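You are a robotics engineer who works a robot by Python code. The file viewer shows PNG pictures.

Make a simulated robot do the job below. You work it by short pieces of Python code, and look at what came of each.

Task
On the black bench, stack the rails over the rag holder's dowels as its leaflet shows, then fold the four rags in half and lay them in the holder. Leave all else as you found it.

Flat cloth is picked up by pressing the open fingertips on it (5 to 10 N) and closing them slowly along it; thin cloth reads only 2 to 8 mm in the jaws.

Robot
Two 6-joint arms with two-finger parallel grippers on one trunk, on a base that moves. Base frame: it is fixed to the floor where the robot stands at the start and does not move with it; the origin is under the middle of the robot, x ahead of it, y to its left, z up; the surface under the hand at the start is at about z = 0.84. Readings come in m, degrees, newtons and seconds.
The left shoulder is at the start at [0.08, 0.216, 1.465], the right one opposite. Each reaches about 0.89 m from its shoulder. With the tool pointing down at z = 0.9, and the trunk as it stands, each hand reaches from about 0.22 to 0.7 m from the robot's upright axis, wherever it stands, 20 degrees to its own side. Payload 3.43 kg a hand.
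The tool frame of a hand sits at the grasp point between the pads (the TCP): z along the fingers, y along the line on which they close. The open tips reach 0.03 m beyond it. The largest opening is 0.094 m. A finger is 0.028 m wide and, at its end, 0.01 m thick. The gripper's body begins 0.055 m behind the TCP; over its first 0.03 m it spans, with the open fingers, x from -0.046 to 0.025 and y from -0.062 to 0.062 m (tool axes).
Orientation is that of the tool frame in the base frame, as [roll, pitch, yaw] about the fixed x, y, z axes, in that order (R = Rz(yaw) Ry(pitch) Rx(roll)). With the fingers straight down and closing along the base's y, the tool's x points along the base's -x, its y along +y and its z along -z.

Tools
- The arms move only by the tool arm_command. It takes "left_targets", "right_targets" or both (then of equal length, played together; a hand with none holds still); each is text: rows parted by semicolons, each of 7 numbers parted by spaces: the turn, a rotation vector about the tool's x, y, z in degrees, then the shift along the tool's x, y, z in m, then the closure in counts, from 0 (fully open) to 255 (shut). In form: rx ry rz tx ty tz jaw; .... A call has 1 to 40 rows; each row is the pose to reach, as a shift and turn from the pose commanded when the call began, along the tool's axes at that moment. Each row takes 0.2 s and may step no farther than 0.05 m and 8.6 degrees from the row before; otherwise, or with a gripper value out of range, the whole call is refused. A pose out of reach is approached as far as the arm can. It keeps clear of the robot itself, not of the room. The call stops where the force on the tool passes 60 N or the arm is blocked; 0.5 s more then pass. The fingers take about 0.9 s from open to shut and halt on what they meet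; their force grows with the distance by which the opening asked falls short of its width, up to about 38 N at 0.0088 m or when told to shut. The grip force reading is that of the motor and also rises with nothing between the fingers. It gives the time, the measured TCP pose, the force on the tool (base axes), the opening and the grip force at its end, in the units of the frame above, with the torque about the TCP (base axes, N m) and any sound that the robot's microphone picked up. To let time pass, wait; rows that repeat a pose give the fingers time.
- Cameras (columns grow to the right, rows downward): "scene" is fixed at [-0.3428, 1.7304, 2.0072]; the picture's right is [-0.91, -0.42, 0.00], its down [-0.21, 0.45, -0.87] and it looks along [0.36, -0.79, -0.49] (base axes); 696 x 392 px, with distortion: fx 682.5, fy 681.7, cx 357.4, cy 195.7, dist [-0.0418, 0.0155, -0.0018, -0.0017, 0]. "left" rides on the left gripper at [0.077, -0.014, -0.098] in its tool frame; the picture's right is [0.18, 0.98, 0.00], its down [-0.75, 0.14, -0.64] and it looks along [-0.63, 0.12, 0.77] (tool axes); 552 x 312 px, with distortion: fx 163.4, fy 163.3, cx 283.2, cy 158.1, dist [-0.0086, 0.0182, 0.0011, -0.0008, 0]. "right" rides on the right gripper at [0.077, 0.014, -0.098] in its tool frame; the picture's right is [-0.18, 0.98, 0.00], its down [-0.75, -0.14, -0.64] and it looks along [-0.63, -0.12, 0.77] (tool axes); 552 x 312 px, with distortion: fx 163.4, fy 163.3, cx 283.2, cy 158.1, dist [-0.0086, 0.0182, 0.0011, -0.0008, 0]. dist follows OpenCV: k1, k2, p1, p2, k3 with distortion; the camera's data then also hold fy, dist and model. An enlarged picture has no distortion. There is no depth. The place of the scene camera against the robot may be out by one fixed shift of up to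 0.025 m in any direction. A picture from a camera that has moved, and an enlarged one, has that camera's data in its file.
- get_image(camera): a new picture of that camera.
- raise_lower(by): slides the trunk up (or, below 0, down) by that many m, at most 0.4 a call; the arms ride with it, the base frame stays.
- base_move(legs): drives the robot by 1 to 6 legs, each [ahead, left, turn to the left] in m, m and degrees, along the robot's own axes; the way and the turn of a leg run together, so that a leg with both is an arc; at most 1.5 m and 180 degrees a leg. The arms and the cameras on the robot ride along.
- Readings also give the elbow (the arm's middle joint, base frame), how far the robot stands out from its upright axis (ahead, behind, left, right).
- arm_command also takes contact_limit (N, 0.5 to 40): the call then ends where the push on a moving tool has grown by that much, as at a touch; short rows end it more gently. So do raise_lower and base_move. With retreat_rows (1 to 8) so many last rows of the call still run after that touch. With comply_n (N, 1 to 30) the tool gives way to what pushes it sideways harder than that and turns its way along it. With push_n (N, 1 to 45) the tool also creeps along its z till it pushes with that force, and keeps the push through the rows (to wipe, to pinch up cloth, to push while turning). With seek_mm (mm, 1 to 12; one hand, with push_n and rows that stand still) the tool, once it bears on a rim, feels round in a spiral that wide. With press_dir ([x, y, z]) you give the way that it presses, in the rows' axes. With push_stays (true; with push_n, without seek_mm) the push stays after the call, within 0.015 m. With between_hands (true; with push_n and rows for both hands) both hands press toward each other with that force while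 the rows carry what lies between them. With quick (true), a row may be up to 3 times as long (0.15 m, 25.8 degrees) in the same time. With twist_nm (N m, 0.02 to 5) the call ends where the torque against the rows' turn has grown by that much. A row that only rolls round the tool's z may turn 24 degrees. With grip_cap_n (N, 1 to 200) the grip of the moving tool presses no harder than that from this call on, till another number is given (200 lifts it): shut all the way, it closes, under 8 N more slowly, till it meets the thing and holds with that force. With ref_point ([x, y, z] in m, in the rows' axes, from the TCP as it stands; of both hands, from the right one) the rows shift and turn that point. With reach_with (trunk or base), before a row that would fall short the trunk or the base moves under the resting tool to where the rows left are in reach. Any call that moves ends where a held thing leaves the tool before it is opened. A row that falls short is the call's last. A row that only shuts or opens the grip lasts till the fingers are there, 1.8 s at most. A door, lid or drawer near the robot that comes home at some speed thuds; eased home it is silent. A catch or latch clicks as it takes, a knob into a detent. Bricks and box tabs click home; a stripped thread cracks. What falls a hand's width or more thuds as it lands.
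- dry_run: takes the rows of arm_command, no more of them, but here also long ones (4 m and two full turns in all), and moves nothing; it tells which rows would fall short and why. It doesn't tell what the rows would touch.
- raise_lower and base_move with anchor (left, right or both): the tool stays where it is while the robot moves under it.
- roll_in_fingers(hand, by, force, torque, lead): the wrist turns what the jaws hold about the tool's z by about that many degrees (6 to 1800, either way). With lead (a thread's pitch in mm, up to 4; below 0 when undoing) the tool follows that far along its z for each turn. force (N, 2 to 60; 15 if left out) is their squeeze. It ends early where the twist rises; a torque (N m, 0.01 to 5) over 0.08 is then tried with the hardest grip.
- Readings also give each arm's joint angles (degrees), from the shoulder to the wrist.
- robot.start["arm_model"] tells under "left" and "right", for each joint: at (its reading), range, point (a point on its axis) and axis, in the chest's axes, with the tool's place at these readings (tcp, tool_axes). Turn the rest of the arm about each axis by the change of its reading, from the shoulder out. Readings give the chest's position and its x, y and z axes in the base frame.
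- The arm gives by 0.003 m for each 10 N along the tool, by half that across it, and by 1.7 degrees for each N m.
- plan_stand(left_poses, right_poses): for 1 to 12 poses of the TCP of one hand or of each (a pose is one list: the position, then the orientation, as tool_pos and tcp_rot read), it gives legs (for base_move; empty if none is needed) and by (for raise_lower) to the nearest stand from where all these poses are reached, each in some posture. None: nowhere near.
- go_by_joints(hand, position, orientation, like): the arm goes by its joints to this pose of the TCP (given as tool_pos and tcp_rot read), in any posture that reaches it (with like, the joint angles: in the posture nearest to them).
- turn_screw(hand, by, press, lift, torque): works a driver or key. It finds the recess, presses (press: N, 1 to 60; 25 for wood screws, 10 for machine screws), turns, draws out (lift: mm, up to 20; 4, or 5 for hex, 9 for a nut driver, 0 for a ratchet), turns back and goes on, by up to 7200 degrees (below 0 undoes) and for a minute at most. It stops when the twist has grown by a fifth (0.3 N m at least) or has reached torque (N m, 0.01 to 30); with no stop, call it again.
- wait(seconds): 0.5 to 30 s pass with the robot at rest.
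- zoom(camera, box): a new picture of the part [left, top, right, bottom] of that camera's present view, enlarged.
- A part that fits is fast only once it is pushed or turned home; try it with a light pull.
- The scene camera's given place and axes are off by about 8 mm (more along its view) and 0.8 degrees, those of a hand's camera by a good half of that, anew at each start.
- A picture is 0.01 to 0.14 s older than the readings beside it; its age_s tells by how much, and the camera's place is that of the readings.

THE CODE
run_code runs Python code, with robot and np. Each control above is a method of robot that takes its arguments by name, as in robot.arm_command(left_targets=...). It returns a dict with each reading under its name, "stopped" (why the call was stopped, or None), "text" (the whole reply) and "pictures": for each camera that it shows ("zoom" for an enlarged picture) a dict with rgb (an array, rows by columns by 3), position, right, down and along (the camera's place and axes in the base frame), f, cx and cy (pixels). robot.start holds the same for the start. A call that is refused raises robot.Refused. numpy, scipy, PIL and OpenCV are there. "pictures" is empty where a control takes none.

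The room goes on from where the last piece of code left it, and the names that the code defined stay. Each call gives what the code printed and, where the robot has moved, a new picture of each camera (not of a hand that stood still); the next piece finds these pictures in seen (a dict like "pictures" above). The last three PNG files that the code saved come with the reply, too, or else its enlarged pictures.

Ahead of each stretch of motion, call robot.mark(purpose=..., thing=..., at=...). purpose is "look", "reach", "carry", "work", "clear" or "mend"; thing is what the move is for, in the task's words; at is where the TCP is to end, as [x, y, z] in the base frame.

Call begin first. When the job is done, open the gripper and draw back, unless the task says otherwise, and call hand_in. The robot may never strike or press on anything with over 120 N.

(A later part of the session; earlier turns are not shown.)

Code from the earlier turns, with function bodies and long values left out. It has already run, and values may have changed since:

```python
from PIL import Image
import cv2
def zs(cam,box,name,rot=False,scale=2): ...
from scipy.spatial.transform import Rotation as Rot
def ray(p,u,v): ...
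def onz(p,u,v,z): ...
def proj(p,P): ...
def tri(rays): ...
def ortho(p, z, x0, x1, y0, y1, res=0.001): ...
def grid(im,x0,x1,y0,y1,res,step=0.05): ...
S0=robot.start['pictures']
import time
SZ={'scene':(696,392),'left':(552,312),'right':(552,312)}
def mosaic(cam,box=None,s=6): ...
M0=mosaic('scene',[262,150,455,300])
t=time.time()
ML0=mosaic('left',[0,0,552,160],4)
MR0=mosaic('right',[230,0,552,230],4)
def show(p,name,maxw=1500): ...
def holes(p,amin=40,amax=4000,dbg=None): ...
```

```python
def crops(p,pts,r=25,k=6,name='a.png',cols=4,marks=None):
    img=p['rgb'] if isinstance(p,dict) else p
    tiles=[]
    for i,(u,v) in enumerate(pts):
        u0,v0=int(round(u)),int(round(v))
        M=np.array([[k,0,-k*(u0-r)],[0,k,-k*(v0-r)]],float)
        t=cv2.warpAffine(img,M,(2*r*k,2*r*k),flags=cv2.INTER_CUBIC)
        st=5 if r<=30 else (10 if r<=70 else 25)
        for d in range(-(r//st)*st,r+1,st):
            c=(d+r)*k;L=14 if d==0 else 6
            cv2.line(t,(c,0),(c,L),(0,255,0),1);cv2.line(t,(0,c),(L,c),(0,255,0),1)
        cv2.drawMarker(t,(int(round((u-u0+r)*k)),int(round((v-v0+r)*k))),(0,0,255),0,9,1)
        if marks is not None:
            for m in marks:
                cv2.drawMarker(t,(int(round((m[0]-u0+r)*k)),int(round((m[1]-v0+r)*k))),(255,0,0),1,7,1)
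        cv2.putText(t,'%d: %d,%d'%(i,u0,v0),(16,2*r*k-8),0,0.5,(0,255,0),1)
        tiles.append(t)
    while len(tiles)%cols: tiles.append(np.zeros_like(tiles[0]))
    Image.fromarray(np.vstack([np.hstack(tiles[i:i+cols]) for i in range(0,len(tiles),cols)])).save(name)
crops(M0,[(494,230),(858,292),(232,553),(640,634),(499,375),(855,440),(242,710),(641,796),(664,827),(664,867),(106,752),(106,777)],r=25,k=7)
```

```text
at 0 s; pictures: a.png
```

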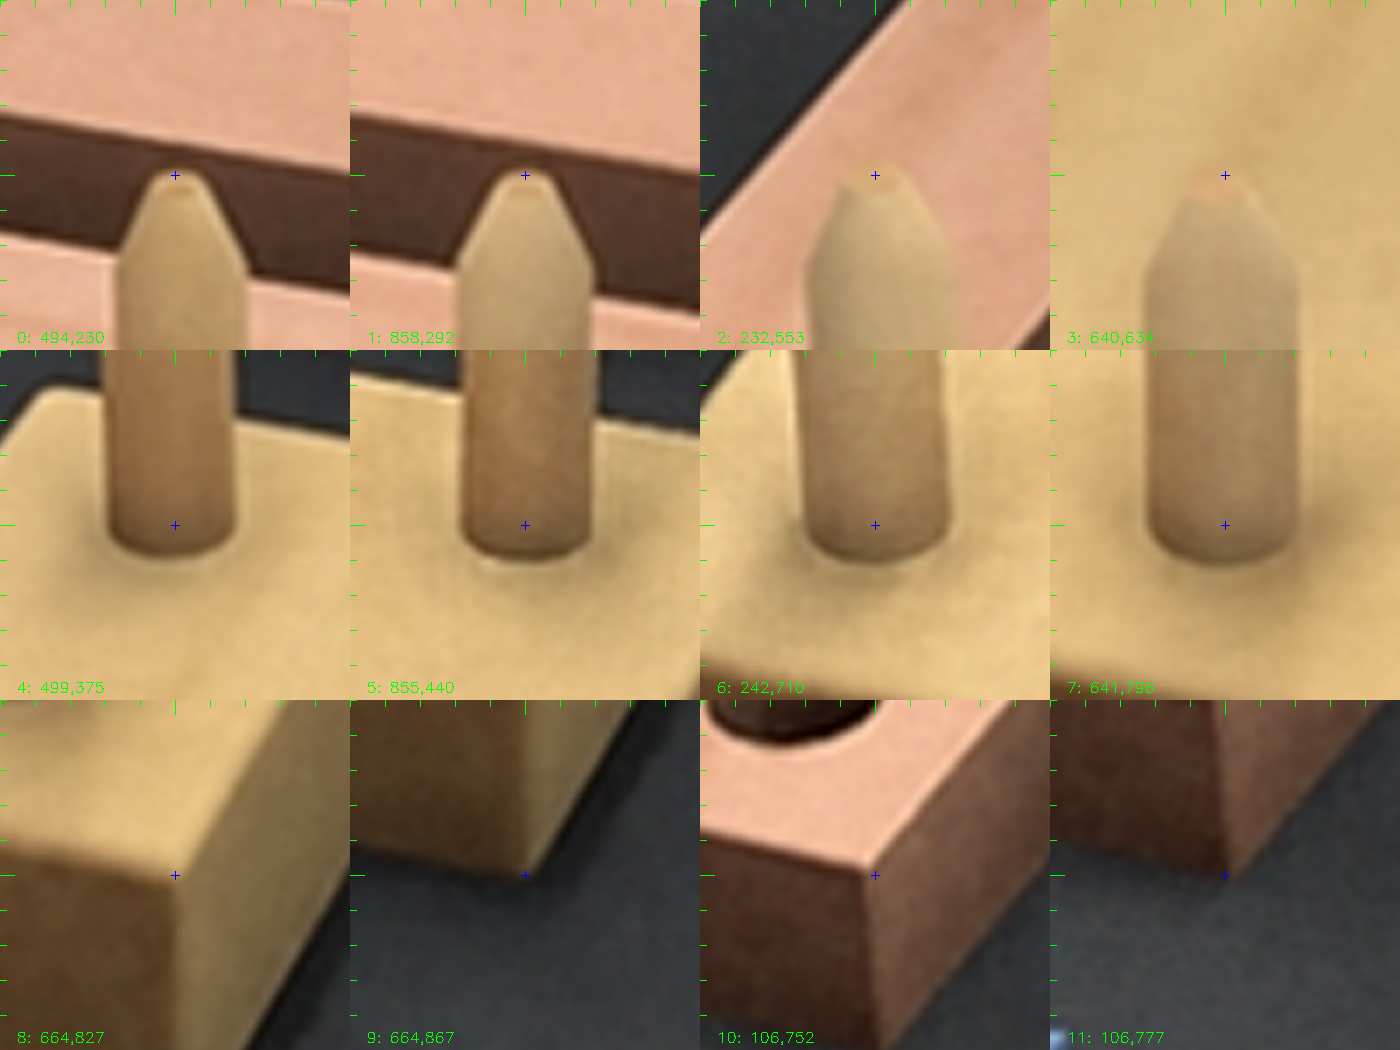

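```python
from scipy.optimize import least_squares
PICS={'M0':M0,'ML0':ML0,'MR0':MR0}
OBS=[]  # (pic, point name, u, v, sigma)
def add(pic,lst,s=0.7):
    for n,u,v in lst: OBS.append((pic,n,u,v,s))
# rail ends: a = -axis end, b = +axis end
add('M0',[('L0b',94.6,726.2),('L0a',381.8,393.3),('L1a',932.5,384.8),('L2a',960.1,339.4),('L3a',984.6,295.7),('L4a',1028.4,211.4),('L5a',1056,173.9),
 ('L1b',374.8,285.8),('L2b',413.4,241.1),('L3b',443.9,204.1),('L4b',494.3,139.5),('L5b',539.1,91.6),('S1b',307.7,240.1),('S1a',442.7,91.3),('S2a',370.2,84.5),('S3a',299.1,58.4)],0.4)
add('M0',[('TFR',494.3,231.2),('TNR',858,293.2),('TFL',232,553.8),('TNL',639.5,635.5),('BFR',498.4,375),('BNR',855.3,440.3),('BFL',242.3,709.7),('BNL',640.9,795.7)],0.5)
add('ML0',[('S4a',325.3,553.6),('S3a',234.8,481),('S2b',633.7,424.6),('S2a',193.3,377.6),('S1b',587.9,328.2),('S1a',96.6,267.9),('L0b',1698.9,213.2),('L1b',630,188.2),('L2b',483.3,166.8),('L3b',355.7,151.7),('L4b',118.6,127.9),('L0a',890.8,65)],0.7)
add('MR0',[('L1b',928.8,733.5)],0.7);add('MR0',[('L4b',486.7,798.5),('L5b',346.3,815.5)],1.5)
PAR={'scene':np.zeros(6),'left':np.zeros(6),'right':np.zeros(6),'dim':np.array([0.32,0.2,0.855,0.865,0.955]),'H':np.array([0.37,0.21,0.04]),
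 'L0':np.array([.535,.235,1.61]),'L1':np.array([.44,-.035,.08]),'L2':np.array([.44,-.09,.08]),'L3':np.array([.44,-.14,.08]),'L4':np.array([.45,-.23,.15]),'L5':np.array([.45,-.29,.08]),
 'S1':np.array([.66,-.15,1.62]),'S2':np.array([.71,-.14,1.62]),'S3':np.array([.76,-.155,1.62]),'S4':np.array([.805,-.135,1.62])}
PRI={'scene':(np.zeros(6),np.array([.01]*3+[.017]*3)),'left':(np.zeros(6),np.array([.006]*3+[.003]*3)),'right':(np.zeros(6),np.array([.006]*3+[.003]*3)),
 'dim':(PAR['dim'].copy(),np.array([.05,.05,.005,.05,.05])),'S4':(PAR['S4'].copy(),np.array([.1,.1,.03]))}
def point(n,P):
    LL,LS,zT,zB,zD=P['dim']
    if n in P: return P[n]
    if n[0] in 'LS':
        x,y,a=P[n[:-1]];h=(LL if n[0]=='L' else LS)/2*(1 if n[-1]=='b' else -1)
        return np.array([x+h*np.cos(a),y+h*np.sin(a),zT])
    x,y,a=P['H'+n[3:]];dx=LS/2*(1 if n[1]=='F' else -1);dy=LL/2*(1 if n[2]=='L' else -1)
    return np.array([x+dx*np.cos(a)-dy*np.sin(a),y+dx*np.sin(a)+dy*np.cos(a),zD if n[0]=='T' else zB])
def cor(p,P=None,name=None,cam=None):
    P=PAR if P is None else P
    d=P[cam or p['cam']].copy()
    if name is not None and 'n_'+name in P: d=d+P['n_'+name]
    R=np.stack([p['right'],p['down'],p['along']],1);U,_,Vt=np.linalg.svd(R);R=U@Vt
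    q=dict(p);q['position']=np.array(p['position'])+R@d[3:];R=R@Rot.from_rotvec(d[:3]).as_matrix()
    q['right'],q['down'],q['along']=R.T;return q
EXTRA=[]
def solve(verbose=True):
    global COV
    for k,p in PICS.items():
        if p['cam']!='scene' and 'n_'+k not in PAR: PAR['n_'+k]=np.zeros(6);PRI['n_'+k]=(np.zeros(6),np.array([.0012]*3+[.0005]*3))
    keys=list(PAR);sz=[len(PAR[k]) for k in keys];ix=np.cumsum([0]+sz)
    un=lambda x:{k:x[ix[i]:ix[i+1]] for i,k in enumerate(keys)}
    by={}
    for o in OBS: by.setdefault(o[0],[]).append(o)
    def res(x,rep=False):
        P=un(x);r=[]
        for k,os_ in by.items():
            c=cor(PICS[k],P,k);e=proj(c,[point(o[1],P) for o in os_])-np.array([o[2:4] for o in os_])
            r.append((e/np.array([o[4] for o in os_])[:,None]).ravel())
            if rep: print(k,'rms %.2f'%np.sqrt((e**2).mean()),[(o[1],np.round(ee,1).tolist()) for o,ee in zip(os_,e) if np.abs(ee).max()>2.0*o[4]])
        for k,(m,s) in PRI.items(): r.append((P[k]-m)/s)
        for f in EXTRA: r.append(np.atleast_1d(f(P)))
        return np.concatenate(r)
    s=least_squares(res,np.concatenate([PAR[k] for k in keys]),x_scale=0.01,loss='soft_l1',f_scale=2.5)
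    PAR.update(un(s.x));C=np.linalg.pinv(s.jac.T@s.jac);sd=un(np.sqrt(np.diag(C)))
    if verbose:
        res(s.x,True)
        for k in keys:
            if not k.startswith('n_'): print(k,PAR[k],'+-',sd[k])
solve()
```

```text
M0 rms 0.12 []
ML0 rms 0.11 []
MR0 rms 0.41 []
scene [ 0.0019 -0.0053  0.0145  0.009   0.0188 -0.0043] +- [0.0007 0.0037 0.0023 0.0085 0.003  0.0127]
left [-0.0046 -0.0017  0.0045  0.0002  0.0003 -0.0063] +- [0.0038 0.003  0.0034 0.0025 0.0024 0.003 ]
right [ 0.0008 -0.0061 -0.0016  0.0007 -0.0002  0.0071] +- [0.0054 0.0058 0.0035 0.0027 0.0024 0.0033]
dim [0.326  0.2    0.8565 0.8666 0.9547] +- [0.0019 0.0012 0.003  0.0032 0.003 ]
H [0.3716 0.2045 0.0667] +- [0.003  0.0032 0.0043]
L0 [0.5326 0.2382 1.6115] +- [0.003  0.0028 0.0043]
L1 [ 0.4333 -0.0383  0.0667] +- [0.0029 0.0024 0.0048]
L2 [ 0.4363 -0.0915  0.0549] +- [0.0029 0.0025 0.0048]
L3 [ 0.4401 -0.1402  0.0667] +- [0.003  0.0026 0.0049]
L4 [ 0.4491 -0.234   0.1206] +- [0.0031 0.0028 0.005 ]
L5 [ 0.4502 -0.2929  0.0656] +- [0.0033 0.003  0.005 ]
S1 [ 0.6616 -0.1595  1.6307] +- [0.0034 0.0025 0.0045]
S2 [ 0.7063 -0.1503  1.637 ] +- [0.0036 0.0026 0.0048]
S3 [ 0.7654 -0.1651  1.6199] +- [0.004  0.0027 0.0004]
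S4 [ 0.8074 -0.1431  1.62  ] +- [0.0052 0.0028 0.03  ]
at 0 s; pictures: none, as the robot has not moved
```

```python
FL=mosaic('left',[150,100,420,260],5);FR=mosaic('right',[150,100,430,260],5)
show(FL,'a.png');show(FR,'b.png');print(FL['rgb'].shape,FR['rgb'].shape)
```

```text
(802, 1345, 3) (802, 1394, 3)
at 0 s; pictures: a.png, b.png
```

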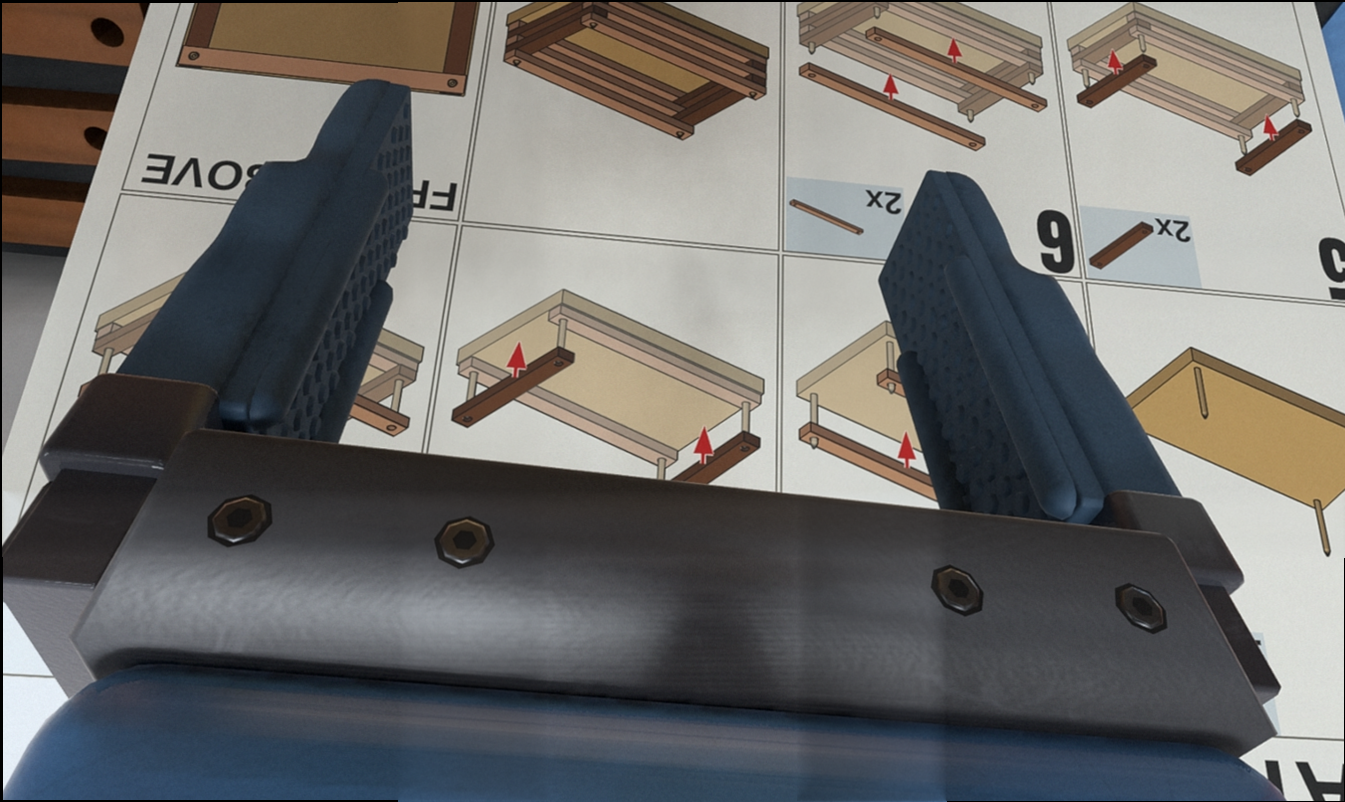

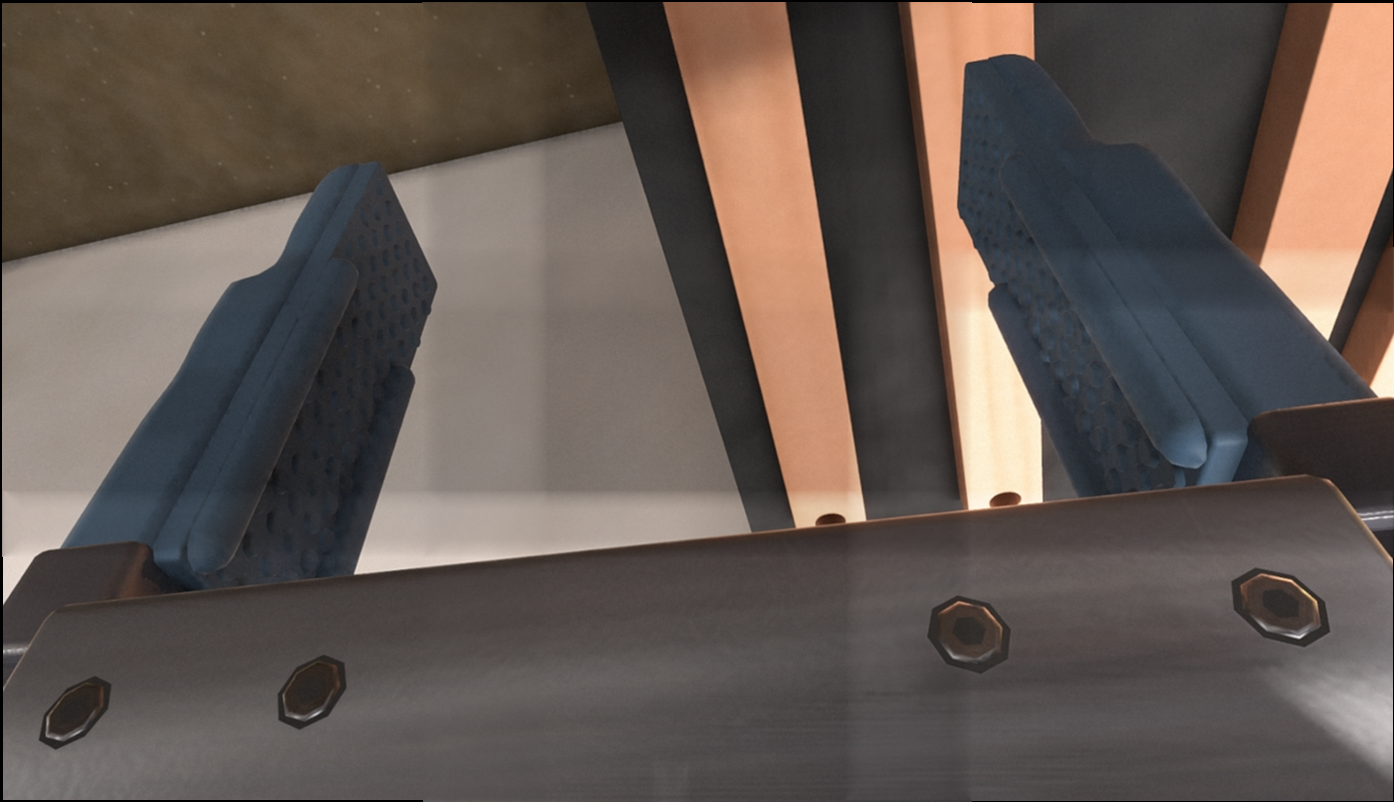

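```python
crops(FL,[(409,86),(930,171),(411,215),(879,281),(240,520),(464,541),(957,590),(1141,608)],r=40,k=4,name='a.png')
crops(FR,[(378,163),(965,63),(437,285),(958,210),(75,712),(312,691),(969,634),(1280,606)],r=50,k=3,name='b.png')
```

```text
at 0 s; pictures: a.png, b.png
```

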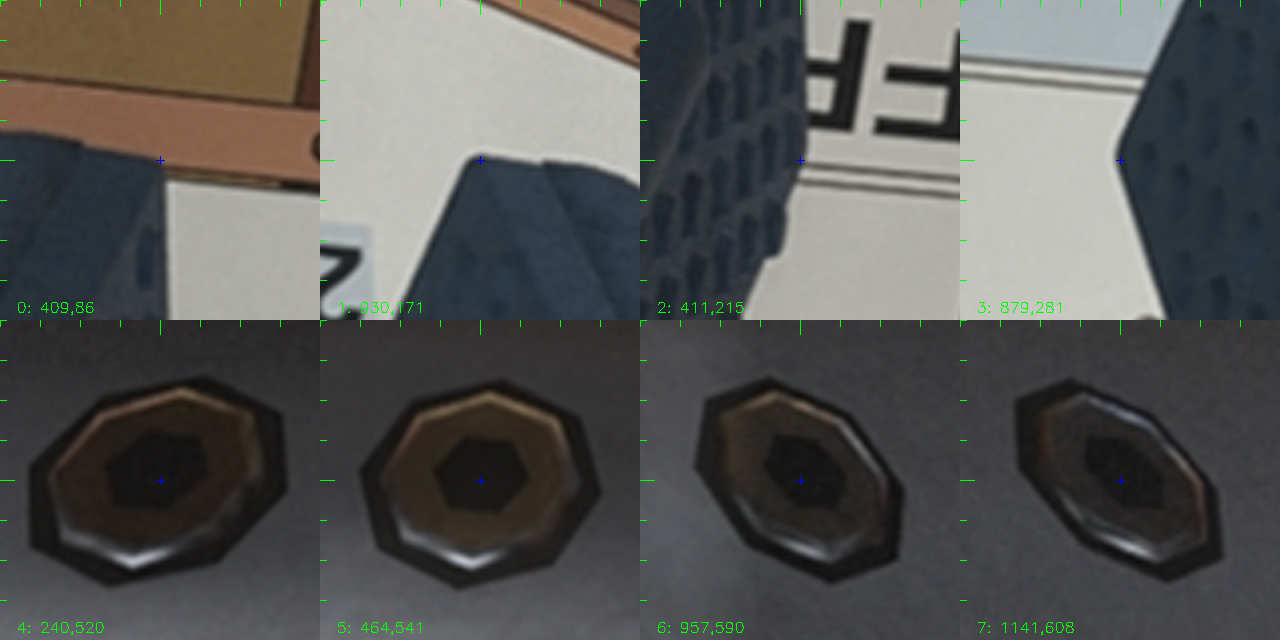

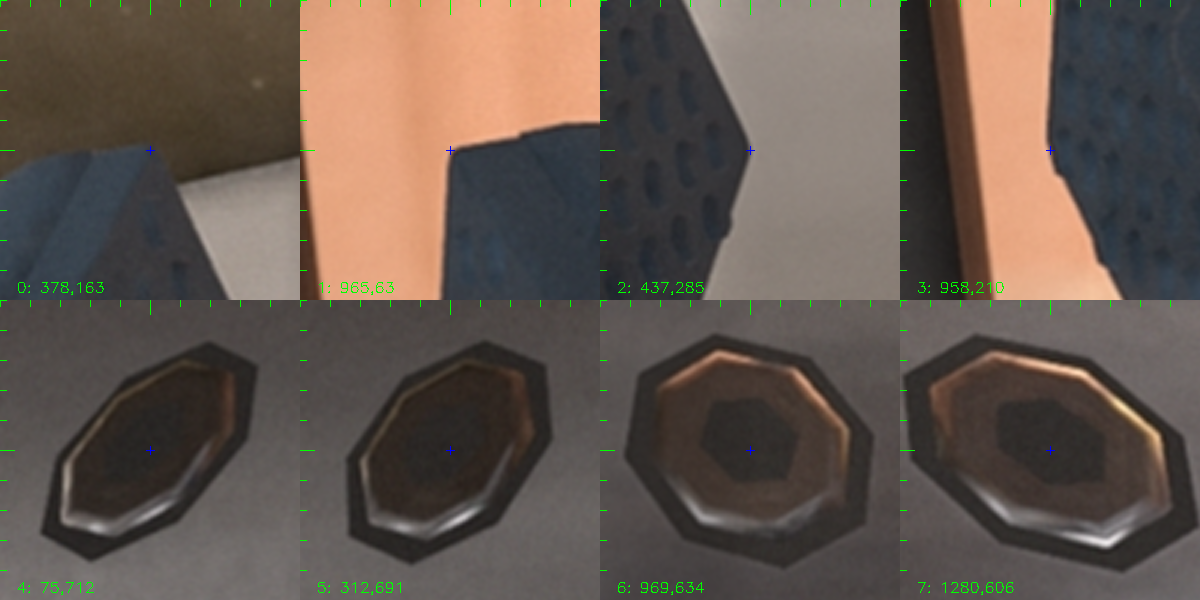

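```python
def Rt(rpy): return Rot.from_euler('xyz',rpy,degrees=True).as_matrix()
MOUNT={}
for h in('left','right'):
    R=Rt(robot.start[h+'_tcp_rot']);t=np.array(robot.start[h+'_tool_pos']);p=S0[h]
    print(h,R.T@(p['position']-t),R.T@p['right'],R.T@p['down'],R.T@p['along'])
al=np.array([-.6316,-.118,.7663]);rt=np.array([-.1837,.983,0]);al/=np.linalg.norm(al);rt-=al*(rt@al);rt/=np.linalg.norm(rt)
MOUNT['right']=dict(position=np.array([.0772,.0143,-.098]),right=rt,along=al,down=np.cross(al,rt))
al=al*[1,-1,1];rt=rt*[-1,1,1]
MOUNT['left']=dict(position=np.array([.0772,-.0143,-.098]),right=rt,along=al,down=np.cross(al,rt))
def toolpic(p):
    q=dict(p);q.update(MOUNT[p['cam']]);return q
GF={'left':(toolpic(FL),np.array([(409.8,86),(928.5,169.5),(412.3,213),(877.6,279.5),(239.5,520.3),(464,541.8),(956.8,589.8),(1140.6,608)])),
    'right':(toolpic(FR),np.array([(379,160.5),(965,62.3),(437.3,284.5),(956.7,208),(74.8,712.3),(312,691.8),(968.8,634.5),(1280.3,607)]))}
PAR['grip']=np.array([.012,.047,.03,.025,.036,.02,-.06]);PRI['grip']=(PAR['grip'].copy(),np.array([.002,.0005,.0006,.003,.02,.02,.02]))
def gres(P):
    xf,w,zf,xs,y1,y2,zs=P['grip']
    pts=[(xf,-w,zf),(xf,w,zf),(-xf,-w,zf),(-xf,w,zf),(xs,-y1,zs),(xs,-y2,zs),(xs,y2,zs),(xs,y1,zs)]
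    return np.concatenate([((proj(cor(p,P),pts)-uv)/np.array([1.5]*4+[2]*4)[:,None]).ravel() for p,uv in GF.values()])
EXTRA[:]=[gres]
for h in('left','right'): PRI[h]=(np.zeros(6),np.array([.006]*3+[.003,.003,.007]))
solve();print(gres(PAR).round(1))
```

```text
left [ 0.0772 -0.0146 -0.0985] [0.1856 0.9827 0.0005] [-0.7537  0.1427 -0.6416] [-0.6305  0.1187  0.7671]
right [ 0.0773  0.0141 -0.0977] [-0.1836  0.983   0.0006] [-0.7536 -0.1403 -0.6422] [-0.6312 -0.1183  0.7665]
M0 rms 0.11 []
ML0 rms 0.10 []
MR0 rms 0.24 []
scene [ 0.0019 -0.0043  0.0152  0.0096  0.0212 -0.0021] +- [0.0006 0.0021 0.0014 0.0045 0.002  0.0052]
left [-0.0052 -0.0023  0.0056 -0.0003 -0.0037 -0.0065] +- [0.0029 0.0019 0.0016 0.0003 0.0006 0.0016]
right [ 0.0004  0.0008 -0.002  -0.0019 -0.0037  0.0105] +- [0.0029 0.0019 0.0014 0.0003 0.0006 0.0014]
dim [0.3258 0.1999 0.8541 0.8642 0.9523] +- [0.0008 0.0005 0.0016 0.002  0.0019]
H [0.3691 0.2037 0.0654] +- [0.0013 0.0018 0.0024]
L0 [0.5299 0.2372 1.6103] +- [0.0011 0.0008 0.0024]
L1 [ 0.4305 -0.039   0.0651] +- [0.0011 0.0008 0.0031]
L2 [ 0.4334 -0.0921  0.0535] +- [0.0012 0.0008 0.0032]
L3 [ 0.4371 -0.1408  0.0653] +- [0.0012 0.0009 0.0033]
L4 [ 0.4459 -0.2345  0.1192] +- [0.0014 0.001  0.0035]
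L5 [ 0.447  -0.2933  0.0647] +- [0.0015 0.0011 0.0034]
S1 [ 0.6584 -0.1604  1.6294] +- [0.0014 0.0007 0.0027]
S2 [ 0.7031 -0.1513  1.6357] +- [0.0015 0.0008 0.0031]
S3 [ 0.7614 -0.1662  1.6255] +- [0.0017 0.0009 0.0002]
S4 [ 0.8041 -0.1443  1.62  ] +- [0.0036 0.0011 0.03  ]
grip [ 0.0135  0.0471  0.0298  0.0236  0.0388  0.0213 -0.063 ] +- [0.0002 0.0005 0.0006 0.0007 0.0006 0.0003 0.0011]
[ 0.1 -0.  -0.5 -0.2  0.2  0.   0.1  0.1 -0.2 -0.2  0.2  0.1  0.1  0.2  0.   0.1  0.  -0.   0.1  0.  -0.1 -0.   0.2 -0.1  0.   0.1 -0.  -0.   0.
 -0.1 -0.1  0. ]
at 0 s; pictures: none, as the robot has not moved
```

```python
p=zs('scene',[330,180,696,392],'a.png')
pc=cor(dict(p,cam='scene'))
AM=robot.start['arm_model']
def fk(h,q):
    m=AM[h];T=np.eye(4);pts=[]
    for i in range(7):
        a=np.array(m['axis'][i]);P=np.array(m['point'][i]);pts.append((T@np.r_[P,1])[:3])
        if np.linalg.norm(a)<.5: continue
        R=Rot.from_rotvec(a/np.linalg.norm(a)*np.radians(q[i]-m['at'][i])).as_matrix();A=np.eye(4);A[:3,:3]=R;A[:3,3]=P-R@P;T=T@A
    return (T@np.r_[m['tcp'],1])[:3],T[:3,:3]@np.array(m['tool_axes']).T,np.array(pts)
def Rz(a): return Rot.from_euler('z',a,degrees=True).as_matrix()
def down(psi): return Rz(psi)@np.diag([-1.,1,-1])
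def ik(h,pos,R,base=(0,0,0),cz=1.4644,q0=None):
    B=Rz(base[2]);o=np.array([base[0],base[1],cz]);p=B.T@(np.array(pos)-o);R=B.T@R
    if q0 is None:
        hd=np.degrees(np.arctan2(p[1]-(.2157 if h=='left' else -.2157),p[0]-.08));ps=np.degrees(np.arctan2(-R[1,0],-R[0,0]));d=(hd-ps+180)%360-180
        q0=[hd if h=='left' else -hd,20,0,80,0,-100,d if h=='right' else -d]
    def f(x):
        t,Rr,_=fk(h,np.r_[x[:2],0,x[2:]]);return np.r_[(t-p)*100,Rot.from_matrix(Rr@R.T).as_rotvec()*20]
    rg=np.delete(np.array(AM[h]['range']),2,0)
    s=least_squares(f,np.clip(np.delete(np.array(q0,float),2),rg[:,0]+.1,rg[:,1]-.1),bounds=(rg[:,0],rg[:,1]));q=np.r_[s.x[:2],0,s.x[2:]]
    return q,np.linalg.norm(s.fun),fk(h,q)[2]@B.T+o
print(np.linalg.det(np.array(AM['left']['tool_axes'])))
T={'S4':([.804,-.144,.872],93),'S4up':([.804,-.144,.93],93),'S1':([.658,-.16,.872],93),'L5':([.447,-.293,.872],4),'L1':([.43,-.039,.872],4),'N':([.269,.197,.897],94),'Nup':([.269,.197,1.0],94),'Fup':([.469,.21,1.0],94),'F':([.469,.21,.925],94),'Lf':([.358,.366,.91],4),'Lup':([.358,.366,1.0],4),'R':([.38,.04,.91],4),'Rup':([.38,.04,1.0],4)}
for base,cz in (((0,0,0),1.4644),((0,0,35),1.33),((0.03,0,35),1.36),((0.03,0,45),1.38),((0.05,-0.05,40),1.40)):
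    print(base,cz)
    for k,(P,ps) in T.items():
        q,e,pts=ik('right',P,down(ps),base,cz);print('  ',k,q.round(0),round(e,2),pts[3].round(2))
```

```text
1.0000002899999998
(0, 0, 0) 1.4644
   S4 [ -6.  53.   0.  12.  -0. -48. -87.] 11.0 [ 0.39 -0.18  1.28]
   S4up [ -6.  58.   0.  12.   0. -55. -87.] 8.74 [ 0.4  -0.18  1.3 ]
   S1 [ -5.  50.   0.  12.   0. -61. -88.] 1.09 [ 0.38 -0.19  1.26]
   L5 [ 12.   3.   0.  89.  -0. -92. -16.] 0.0 [ 0.14 -0.23  1.1 ]
   L1 [-27.   6.   0.  85.   0. -91.  23.] 0.0 [ 0.15 -0.18  1.11]
   N [-65.  16.   0.  76.   0. -92. -29.] 0.0 [ 0.14 -0.09  1.13]
   Nup [ -65.   17.    0.   93.    0. -110.  -29.] 0.0 [ 0.14 -0.09  1.13]
   Fup [-48.  39.   0.  57.   0. -96. -46.] 0.0 [ 0.25 -0.03  1.21]
   F [-48.  42.   0.  38.   0. -80. -46.] 0.0 [ 0.26 -0.02  1.22]
   Lf [-64.  55.   0.  12.   0. -60.  60.] 3.73 [0.22 0.07 1.29]
   Lup [-64.  62.   0.  12.   0. -73.  60.] 0.8 [0.23 0.09 1.33]
   R [-40.   6.   0.  92.   0. -98.  36.] 0.0 [ 0.14 -0.17  1.11]
   Rup [ -40.    8.    0.  105.    0. -114.   36.] 0.0 [ 0.15 -0.16  1.11]
(0, 0, 35) 1.33
   S4 [ 36.  49.   0.  39.  -0. -89. -94.] 0.0 [ 0.49 -0.14  1.12]
   S4up [  36.   48.    0.   51.   -0. -100.  -94.] 0.0 [ 0.48 -0.14  1.12]
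   S1 [  39.   20.    0.   90.   -0. -110.  -97.] 0.0 [ 0.35 -0.14  1.  ]
   L5 [  67.   -6.    0.  122.   -0. -115.  -36.] 0.57 [ 0.19 -0.13  0.97]
   L1 [  14.  -13.    0.  129.   -0. -115.   17.] 0.4 [ 0.14 -0.15  0.97]
   N [ -41.   -1.    0.  121.    0. -115.  -18.] 1.88 [ 0.2  -0.1   0.97]
   Nup [ -41.   -3.    0.  136.    0. -115.  -18.] 7.4 [ 0.19 -0.11  0.97]
   Fup [ -16.   16.    0.  114.    0. -115.  -43.] 6.21 [ 0.27 -0.03  0.99]
   F [ -16.   16.    0.  104.    0. -115.  -43.] 2.11 [ 0.27 -0.03  0.99]
   Lf [ -36.   30.    0.   81.    0. -111.   67.] 0.0 [0.26 0.07 1.04]
   Lup [ -36.   33.    0.   90.    0. -115.   67.] 3.61 [0.26 0.08 1.04]
   R [  -7.  -15.    0.  136.    0. -115.   38.] 2.39 [ 0.15 -0.17  0.97]
   Rup [  -7.  -16.    0.  147.   -0. -115.   38.] 7.17 [ 0.14 -0.17  0.97]
(0.03, 0, 35) 1.36
   S4 [ 36.  41.   0.  49.  -0. -90. -94.] 0.0 [ 0.49 -0.14  1.11]
   S4up [  36.   41.    0.   60.   -0. -101.  -94.] 0.0 [ 0.49 -0.14  1.11]
   S1 [  39.   14.    0.   93.   -0. -107.  -97.] 0.0 [ 0.34 -0.14  1.02]
   L5 [  70.  -11.    0.  122.   -0. -111.  -39.] 0.0 [ 0.19 -0.11  1.  ]
   L1 [  11.  -19.    0.  128.   -0. -110.   20.] 0.0 [ 0.14 -0.16  1.01]
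   N [ -46.   -2.    0.  117.    0. -115.  -13.] 0.24 [ 0.22 -0.1   1.  ]
   Nup [ -46.   -4.    0.  133.    0. -115.  -13.] 5.83 [ 0.22 -0.12  1.  ]
   Fup [ -19.   12.    0.  114.    0. -115.  -40.] 4.96 [ 0.29 -0.04  1.01]
   F [ -19.   13.    0.  104.    0. -115.  -40.] 0.78 [ 0.29 -0.04  1.02]
   Lf [ -39.   28.    0.   79.    0. -107.   70.] 0.0 [0.27 0.06 1.06]
   Lup [ -39.   30.    0.   90.    0. -115.   70.] 2.32 [0.28 0.08 1.07]
   R [ -12.  -17.    0.  134.    0. -115.   43.] 0.62 [ 0.17 -0.18  1.  ]
   Rup [ -12.  -20.    0.  147.    0. -115.   43.] 5.29 [ 0.16 -0.19  1.01]
(0.03, 0, 45) 1.38
   S4 [ 50.  37.   0.  52.  -0. -90. -98.] 0.0 [ 0.49 -0.12  1.11]
   S4up [  50.   37.    0.   63.   -0. -101.  -98.] 0.0 [ 0.49 -0.12  1.11]
   S1 [  54.   11.    0.   93.   -0. -105. -102.] 0.0 [ 0.35 -0.11  1.03]
   L5 [  88.  -10.    0.  118.   -0. -107.  -47.] 0.0 [ 0.22 -0.08  1.02]
   L1 [  28.  -25.    0.  129.   -0. -104.   13.] 0.0 [ 0.13 -0.13  1.04]
   N [ -39.   -8.    0.  120.    0. -112.  -10.] 0.0 [ 0.24 -0.11  1.02]
   Nup [ -39.  -10.    0.  136.    0. -115.  -10.] 4.73 [ 0.24 -0.12  1.02]
   Fup [  -8.    5.    0.  120.    0. -115.  -41.] 4.44 [ 0.28 -0.04  1.02]
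   F [  -8.    7.    0.  109.    0. -115.  -41.] 0.27 [ 0.29 -0.03  1.02]
   Lf [ -31.   21.    0.   87.    0. -108.   72.] 0.0 [0.28 0.06 1.05]
   Lup [ -31.   22.    0.   98.    0. -115.   72.] 2.57 [0.28 0.07 1.06]
   R [   1.  -24.    0.  135.   -0. -111.   40.] 0.0 [ 0.16 -0.17  1.03]
   Rup [   1.  -25.    0.  147.   -0. -115.   40.] 3.89 [ 0.15 -0.18  1.04]
(0.05, -0.05, 40) 1.4
   S4 [ 38.  35.   0.  53.  -0. -88. -91.] 0.0 [ 0.49 -0.16  1.12]
   S4up [ 38.  34.   0.  65.  -0. -99. -91.] 0.0 [ 0.48 -0.16  1.12]
   S1 [  39.    8.    0.   94.   -0. -102.  -92.] 0.0 [ 0.34 -0.16  1.05]
   L5 [  73.  -19.    0.  121.   -0. -102.  -37.] 0.0 [ 0.18 -0.12  1.05]
   L1 [   5.  -22.    0.  123.   -0. -102.   31.] 0.0 [ 0.17 -0.22  1.05]
   N [ -47.    2.    0.  106.    0. -108.   -7.] 0.0 [ 0.25 -0.12  1.04]
   Nup [ -47.    2.    0.  122.    0. -115.   -7.] 3.54 [ 0.25 -0.12  1.04]
   Fup [ -20.   14.    0.  106.    0. -115.  -34.] 2.55 [ 0.31 -0.06  1.06]
   F [ -20.   14.    0.   96.    0. -110.  -34.] 0.0 [ 0.31 -0.06  1.06]
   Lf [-38.  32.   0.  66.   0. -97.  74.] 0.0 [0.29 0.05 1.11]
   Lup [ -38.   34.    0.   78.    0. -112.   74.] 0.0 [0.3  0.06 1.12]
   R [ -17.  -17.    0.  127.    0. -110.   53.] 0.0 [ 0.21 -0.22  1.04]
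   Rup [ -17.  -18.    0.  141.    0. -115.   53.] 3.29 [ 0.21 -0.23  1.04]
at 0 s; pictures: a.png
```

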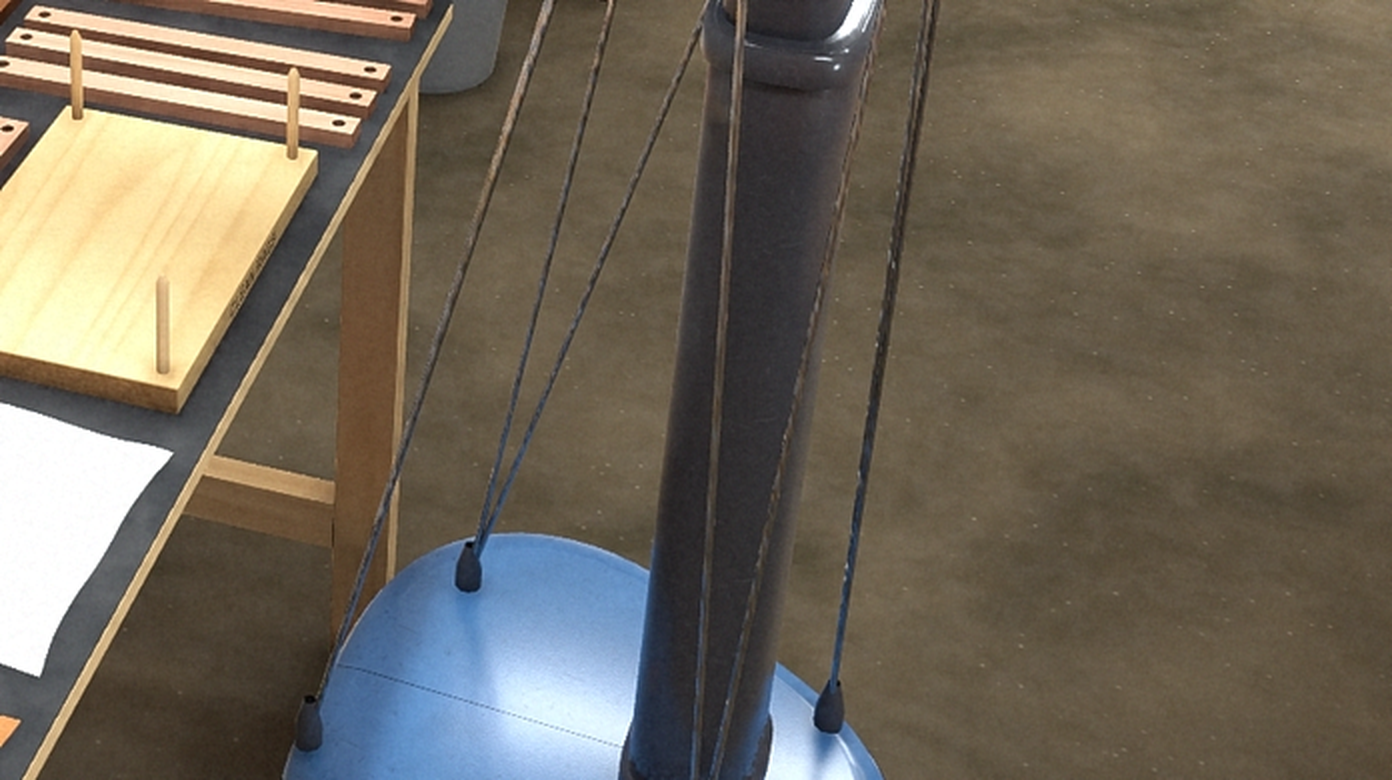

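```python
def quick(h,pos,base,cz):
    B=Rz(base[2]);p=B.T@(np.array(pos)-[base[0],base[1],cz])+[0,0,.205];s=1 if h=='left' else -1
    d=p-[.0797,.2157*s,0];r=np.hypot(d[0],d[1]);hd=np.degrees(np.arctan2(d[1],d[0]));D=np.hypot(r,d[2])
    a,b=0.3641,0.3197
    if D>a+b: return hd,D,-99,0
    el=np.arccos((D*D-a*a-b*b)/(2*a*b));up=np.arctan2(r,-d[2])-np.arctan2(b*np.sin(el),a+b*np.cos(el))
    return hd,D,np.degrees(up+el)+6.8-0.3,np.degrees(el)
print(quick('right',[.3959,-.3093,.9583],(0,0,0),1.4644),quick('left',[.6123,.1582,1.0682],(0,0,0),1.4644))
rs=[]
for bx in (0,.02,.04):
  for by in (-.02,0,.03,.06):
    for hd in range(15,65,5):
      for cz in np.arange(1.36,1.5,.01):
        v=np.array([quick('right',P,(bx,by,hd),cz) for P,ps in T.values()])
        rs.append((min((0.675-v[:,1].max())*300,115-v[:,2].max(),(100-np.abs(v[:,0]).max())),bx,by,hd,cz,v[:,1].max(),v[:,2].max()))
rs.sort(reverse=True);print(np.array(rs[:10]))
```

```text
(np.float64(-16.489553401335723), np.float64(0.44654743309081957), np.float64(107.7986886028758), np.float64(98.73932341511014)) (np.float64(-6.161840620083733), np.float64(0.5687938554520433), np.float64(113.14148310288068), np.float64(67.5908811044122))
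[[ -0.1712   0.04    -0.02    50.       1.47     0.6756 114.5363]
 [ -0.6716   0.04     0.      50.       1.47     0.6772 114.3331]
 [ -1.1702   0.04     0.03    45.       1.46     0.6789 116.0894]
 [ -1.2769   0.04     0.      50.       1.46     0.6715 116.2769]
 [ -1.4078   0.04    -0.02    45.       1.46     0.675  116.4078]
 [ -1.4418   0.04     0.      45.       1.46     0.6761 116.4418]
 [ -1.4451   0.04    -0.02    50.       1.46     0.6698 116.4451]
 [ -1.7166   0.04    -0.02    45.       1.47     0.6807 114.533 ]
 [ -1.931    0.04    -0.02    50.       1.48     0.6814 112.6442]
 [ -2.0498   0.04     0.      45.       1.47     0.6818 114.5313]]
at 0 s; pictures: none, as the robot has not moved
```

```python
c=cor(ML0,name='ML0');k=0.70989
a=onz(c,599/k,4/k,.854);b=onz(c,604/k,76/k,.854);d=onz(c,1249/k,128/k,.854);e=onz(c,1213/k,182/k,.854);print('rail w,l',np.linalg.norm(a-b),np.linalg.norm(d-e),np.linalg.norm(b-e))
LAST=dict(robot.start)
D0=np.diag([-1.,1,-1])
def vR(v): return Rot.from_euler('ZYX',v[3:6],degrees=True).as_matrix()@D0
def meas(h,r=None):
    r=r or LAST;R=Rt(r[h+'_tcp_rot']);return np.r_[r[h+'_tool_pos'],Rot.from_matrix(R@D0).as_euler('ZYX',degrees=True),r[h+'_grip_width']]
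CMD={h:meas(h) for h in('left','right')}
for h in CMD: CMD[h][3:6]=0;CMD[h][6]=.094
def W(x,y,z,psi,w,pitch=0,roll=0): return np.array([x,y,z,psi,pitch,roll,w],float)
def cnt(w): return int(round(np.clip(255*(1-w/.094),0,255)))
def plan(wps,rad=0.03,v=0.04,om=7.5,ease=2,vend=None):
    # wps: array n x (7*k)
    wps=np.array(wps,float);k=wps.shape[1]//7
    def cost(d):
        d=np.atleast_2d(d).reshape(-1,k,7)
        return np.max(np.stack([np.linalg.norm(d[...,:3],axis=2)/v,np.linalg.norm(d[...,3:6],axis=2)/om,np.abs(d[...,6])/.03]),axis=(0,2))
    def ln(d): return max(1e-6,np.linalg.norm(d.reshape(k,7)[:,:3],axis=1).max())
    rad=np.broadcast_to(rad,max(len(wps)-2,0))
    pts=[wps[0]]
    for i in range(1,len(wps)-1):
        a,b,c=wps[i-1:i+2];r=rad[i-1]
        fa=min(r/ln(a-b),.5 if i>1 else .95);fc=min(r/ln(c-b),.5 if i<len(wps)-2 else .95)
        p0=b+(a-b)*fa;p2=b+(c-b)*fc
        for t in np.linspace(0,1,15): pts.append((1-t)**2*p0+2*t*(1-t)*b+t*t*p2)
    pts.append(wps[-1]);pts=np.array(pts)
    s=np.r_[0,np.cumsum(cost(np.diff(pts,axis=0))+1e-9)];L=s[-1]
    n=max(1,int(np.ceil(L)))
    while True:
        i=np.arange(n);st=np.minimum(1,np.minimum((i+1)/(ease+1),(n-i)/(ease+1)))
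        if st.sum()>=L: break
        n+=1
    u=np.cumsum(st)/st.sum()*L
    return np.stack([np.interp(u,s,pts[:,j]) for j in range(pts.shape[1])],1)
def rows(h,P,start=None):
    c=CMD[h] if start is None else start;R0=vR(c);out=[]
    for p in P:
        out.append('%.3f %.3f %.3f %.5f %.5f %.5f %d'%(*Rot.from_matrix(R0.T@vR(p)).as_rotvec(degrees=True),*(R0.T@(p[:3]-c[:3])),cnt(p[6])))
    return '; '.join(out)
def sync(h):
    m=meas(h);m[3]+=360*np.round((CMD[h][3]-m[3])/360);m[6]=CMD[h][6];CMD[h]=m
def rep(r,hs=('left','right')):
    print('t',r['time'],'stopped',r['stopped'],'chest',np.round(r['chest position'],4),{k:v for k,v in r.items() if 'sound' in k})
    for h in hs:
        m=meas(h,r);e=m-CMD[h];e[3]=(e[3]+180)%360-180
        print(h,m,'err mm',(e[:3]*1000).round(1),'deg',e[3:6].round(2),'F',r[h+'_wrist_force'],'T',r[h+'_torque'],'grip',r[h+'_finger_force'],'q',r[h+'_joint angles'])
def send(P,**kw):
    global LAST
    r=robot.arm_command(**{h+'_targets':rows(h,p) for h,p in P.items()},**kw);LAST=r
    for h,p in P.items(): CMD[h]=np.array(p[-1]).copy()
    rep(r,list(P))
    if r['stopped']:
        print(r['text'])
        for h in P: sync(h)
    return r
def go(h,wps,rad=0.03,v=0.04,om=7.5,ease=2,dry=False,**kw):
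    P=plan([CMD[h]]+list(wps),rad,v,om,ease)
    if dry: print(robot.dry_run(**{h+'_targets':rows(h,P)})['text']);return P
    return send({h:P},**kw)
def rail(n,flip=False):
    x,y,a=PAR[n];return x,y,np.degrees(a)-(180 if flip else 0)
x,y,a=rail('L0',True)
go('left',[W(x,y,1.06,a,.046)],dry=True)
robot.mark(purpose='reach',thing='long rail',at=[x,y,.872])
r=go('left',[W(x,y,1.06,a,.046)]);print(r['text'])
```

```text
rail w,l 0.027816896814331762 0.026968904554654435 0.35709895301009287
left hand would fall short: row 5, 6, 7, 8, 9, 10, 11, 12, 13, 14 (row 5: joint 5 at its end (1 is at the shoulder); short by 0.01 m and 7.0 degrees; no clear posture reaches the last pose from here; it does with the base -0.071 m ahead and 0.071 to the left; it does with the tool turned by [11.0, -10.0, 0.0] degrees about the base axes; with reach_with the robot looks for a place from which the rows are in reach)
t 1.4 stopped None chest [ 0.0004 -0.0002  1.4644] {}
left [  0.5928   0.1779   1.0645 -21.9      0.       0.       0.0781] err mm [ 62.9 -59.3   4.5] deg [65.84  0.    0.  ] F [-0.5, -1.7, 0.2] T [0.4, -0.09, -0.01] grip 0.1 q [-4.2, 29.6, 0.0, 85.8, 0.0, -115.3, -17.7]
time: 1.4
left_tool_pos: [0.5928, 0.1779, 1.0645]
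left_tcp_rot: [180.0, 0.0, 158.1]
left_wrist_force: [-0.5, -1.7, 0.2]
left_torque: [0.4, -0.09, -0.01]
left_grip_width: 0.0781
left_finger_force: 0.1
left_joint angles: [-4.2, 29.6, 0.0, 85.8, 0.0, -115.3, -17.7]
left_elbow: [0.29, 0.2, 1.168]
left hand out of reach, approached as far as the arm can: row 5 (row 5: joint 5 at its end (1 is at the shoulder); short by 0.01 m and 7.0 degrees)
right_tool_pos: [0.3962, -0.3094, 0.9579]
right_tcp_rot: [180.0, 0.1, -179.9]
right_wrist_force: [0.1, -0.7, 0.2]
right_torque: [0.1, 0.02, 0.0]
right_grip_width: 0.0941
right_finger_force: 0.1
right_joint angles: [16.5, -3.4, 0.0, 111.3, 0.0, -107.9, -16.6]
right_elbow: [0.095, -0.22, 1.101]
left joints allow a turn about the tool's z of: [150.0, -190.0]
trunk travel left (down, up): [-0.796, 0.044]
robot x, y, heading: [-0.0002, 0.0037, 0.0]
stands out: [0.64, 0.33, 0.3, 0.37]
chest position: [0.0004, -0.0002, 1.4644]
chest axes: [[1.0, 0.0, -0.0003], [0.0, 1.0, 0.0001], [0.0003, -0.0001, 1.0]]
at 1 s; pictures: scene, left
```

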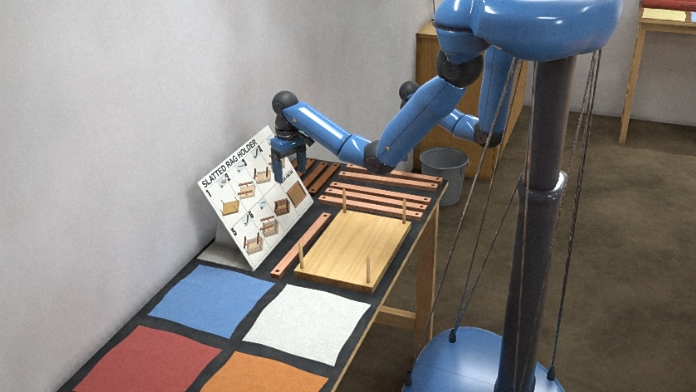

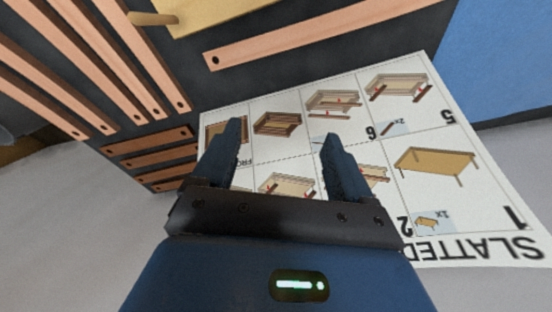

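```python
sync('left');CMD['left'][6]=.078
def reach_ok(P):
    t=robot.dry_run(**{h+'_targets':rows(h,p) for h,p in P.items()})['text']
    if 'short' in t or 'would' in t and 'reach' not in t: print('DRY:',t);return False
    return True
def go(h,wps,rad=0.03,v=0.04,om=7.5,ease=2,dry=False,**kw):
    P=plan([CMD[h]]+list(wps),rad,v,om,ease)
    if dry: print(len(P),robot.dry_run(**{h+'_targets':rows(h,P)})['text']);return P
    if not reach_ok({h:P}): raise RuntimeError('out of reach')
    r=send({h:P},**kw)
    if 'out of reach' in r['text']: print(r['text']);sync(h);raise RuntimeError('fell short')
    return r
ONTABLE=set(['L%d'%i for i in range(6)]+['S%d'%i for i in range(1,5)])
def auto(name,p,tol=10,sig=0.7):
    PICS[name]=p;c=cor(p,name=name);hs=np.array([h for h in holes(p,40,6000)]);got=[]
    for n in sorted(ONTABLE):
        for e in 'ab':
            P=point(n+e,PAR)
            if (P-c['position'])@c['along']<0.03 or not len(hs): continue
            uv=proj(c,P)[0];d=np.linalg.norm(hs[:,:2]-uv,axis=1);i=d.argmin()
            t=np.linspace(0,2*np.pi,24,endpoint=False);el=cv2.fitEllipse(proj(c,P+.0058*np.stack([np.cos(t),np.sin(t),0*t],1)).astype('f4'))
            ratio=hs[i,2]*hs[i,3]/(el[1][0]*el[1][1])
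            if d[i]<tol and 0.8<ratio<1.45:
                o=hs[i,:2]-(np.array(el[0])-uv);got.append((n+e,o[0],o[1]));print(n+e,(o-uv).round(1),round(ratio,2),end='; ')
    print();add(name,got,sig)
def dowcrops(name,names=None,r=30,k=5,out='b.png'):
    p=PICS[name];c=cor(p,name=name);H,Wd=p['rgb'].shape[:2];pts=[];ns=[]
    for n in names or ['TFR','TNR','TFL','TNL','BFR','BNR','BFL','BNL']:
        P=point(n,PAR);uv=proj(c,P)[0]
        if (P-c['position'])@c['along']>0.03 and 0<uv[0]<Wd and 0<uv[1]<H: pts.append(uv);ns.append(n)
    print([(n,q.round(1).tolist()) for n,q in zip(ns,pts)])
    if pts: crops(p,pts,r,k,out)
p=mosaic('left',[0,0,552,210],4);auto('ML1',p);show(p,'a.png');dowcrops('ML1')
x,y,a=rail('L0',True)
for z in (1.0,1.01,1.02): go('left',[W(x,y,z,a,.046)],dry=True)
```

```text
L0a [0.  0.7] 1.05; L1b [ 0.5 -0.1] 1.02; L2b [1. 0.] 1.01; L3b [ 1.3 -0. ] 1.01; L4b [ 1.8 -0.1] 0.96; L5b [ 2.2 -0.1] 0.95; S1a [ 1.7 -0.8] 1.0; S1b [ 0.7 -0.3] 1.01; S2a [ 1.7 -0.8] 1.0; S3a [ 1.5 -0.9] 0.98; S4a [ 1.1 -0.9] 0.98; 
[('TFR', [477.7, 81.8]), ('BFR', [652.3, 81.1])]
11 every row is in reach
11 every row is in reach
11 every row is in reach
at 1 s; pictures: scene, a.png, b.png
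```

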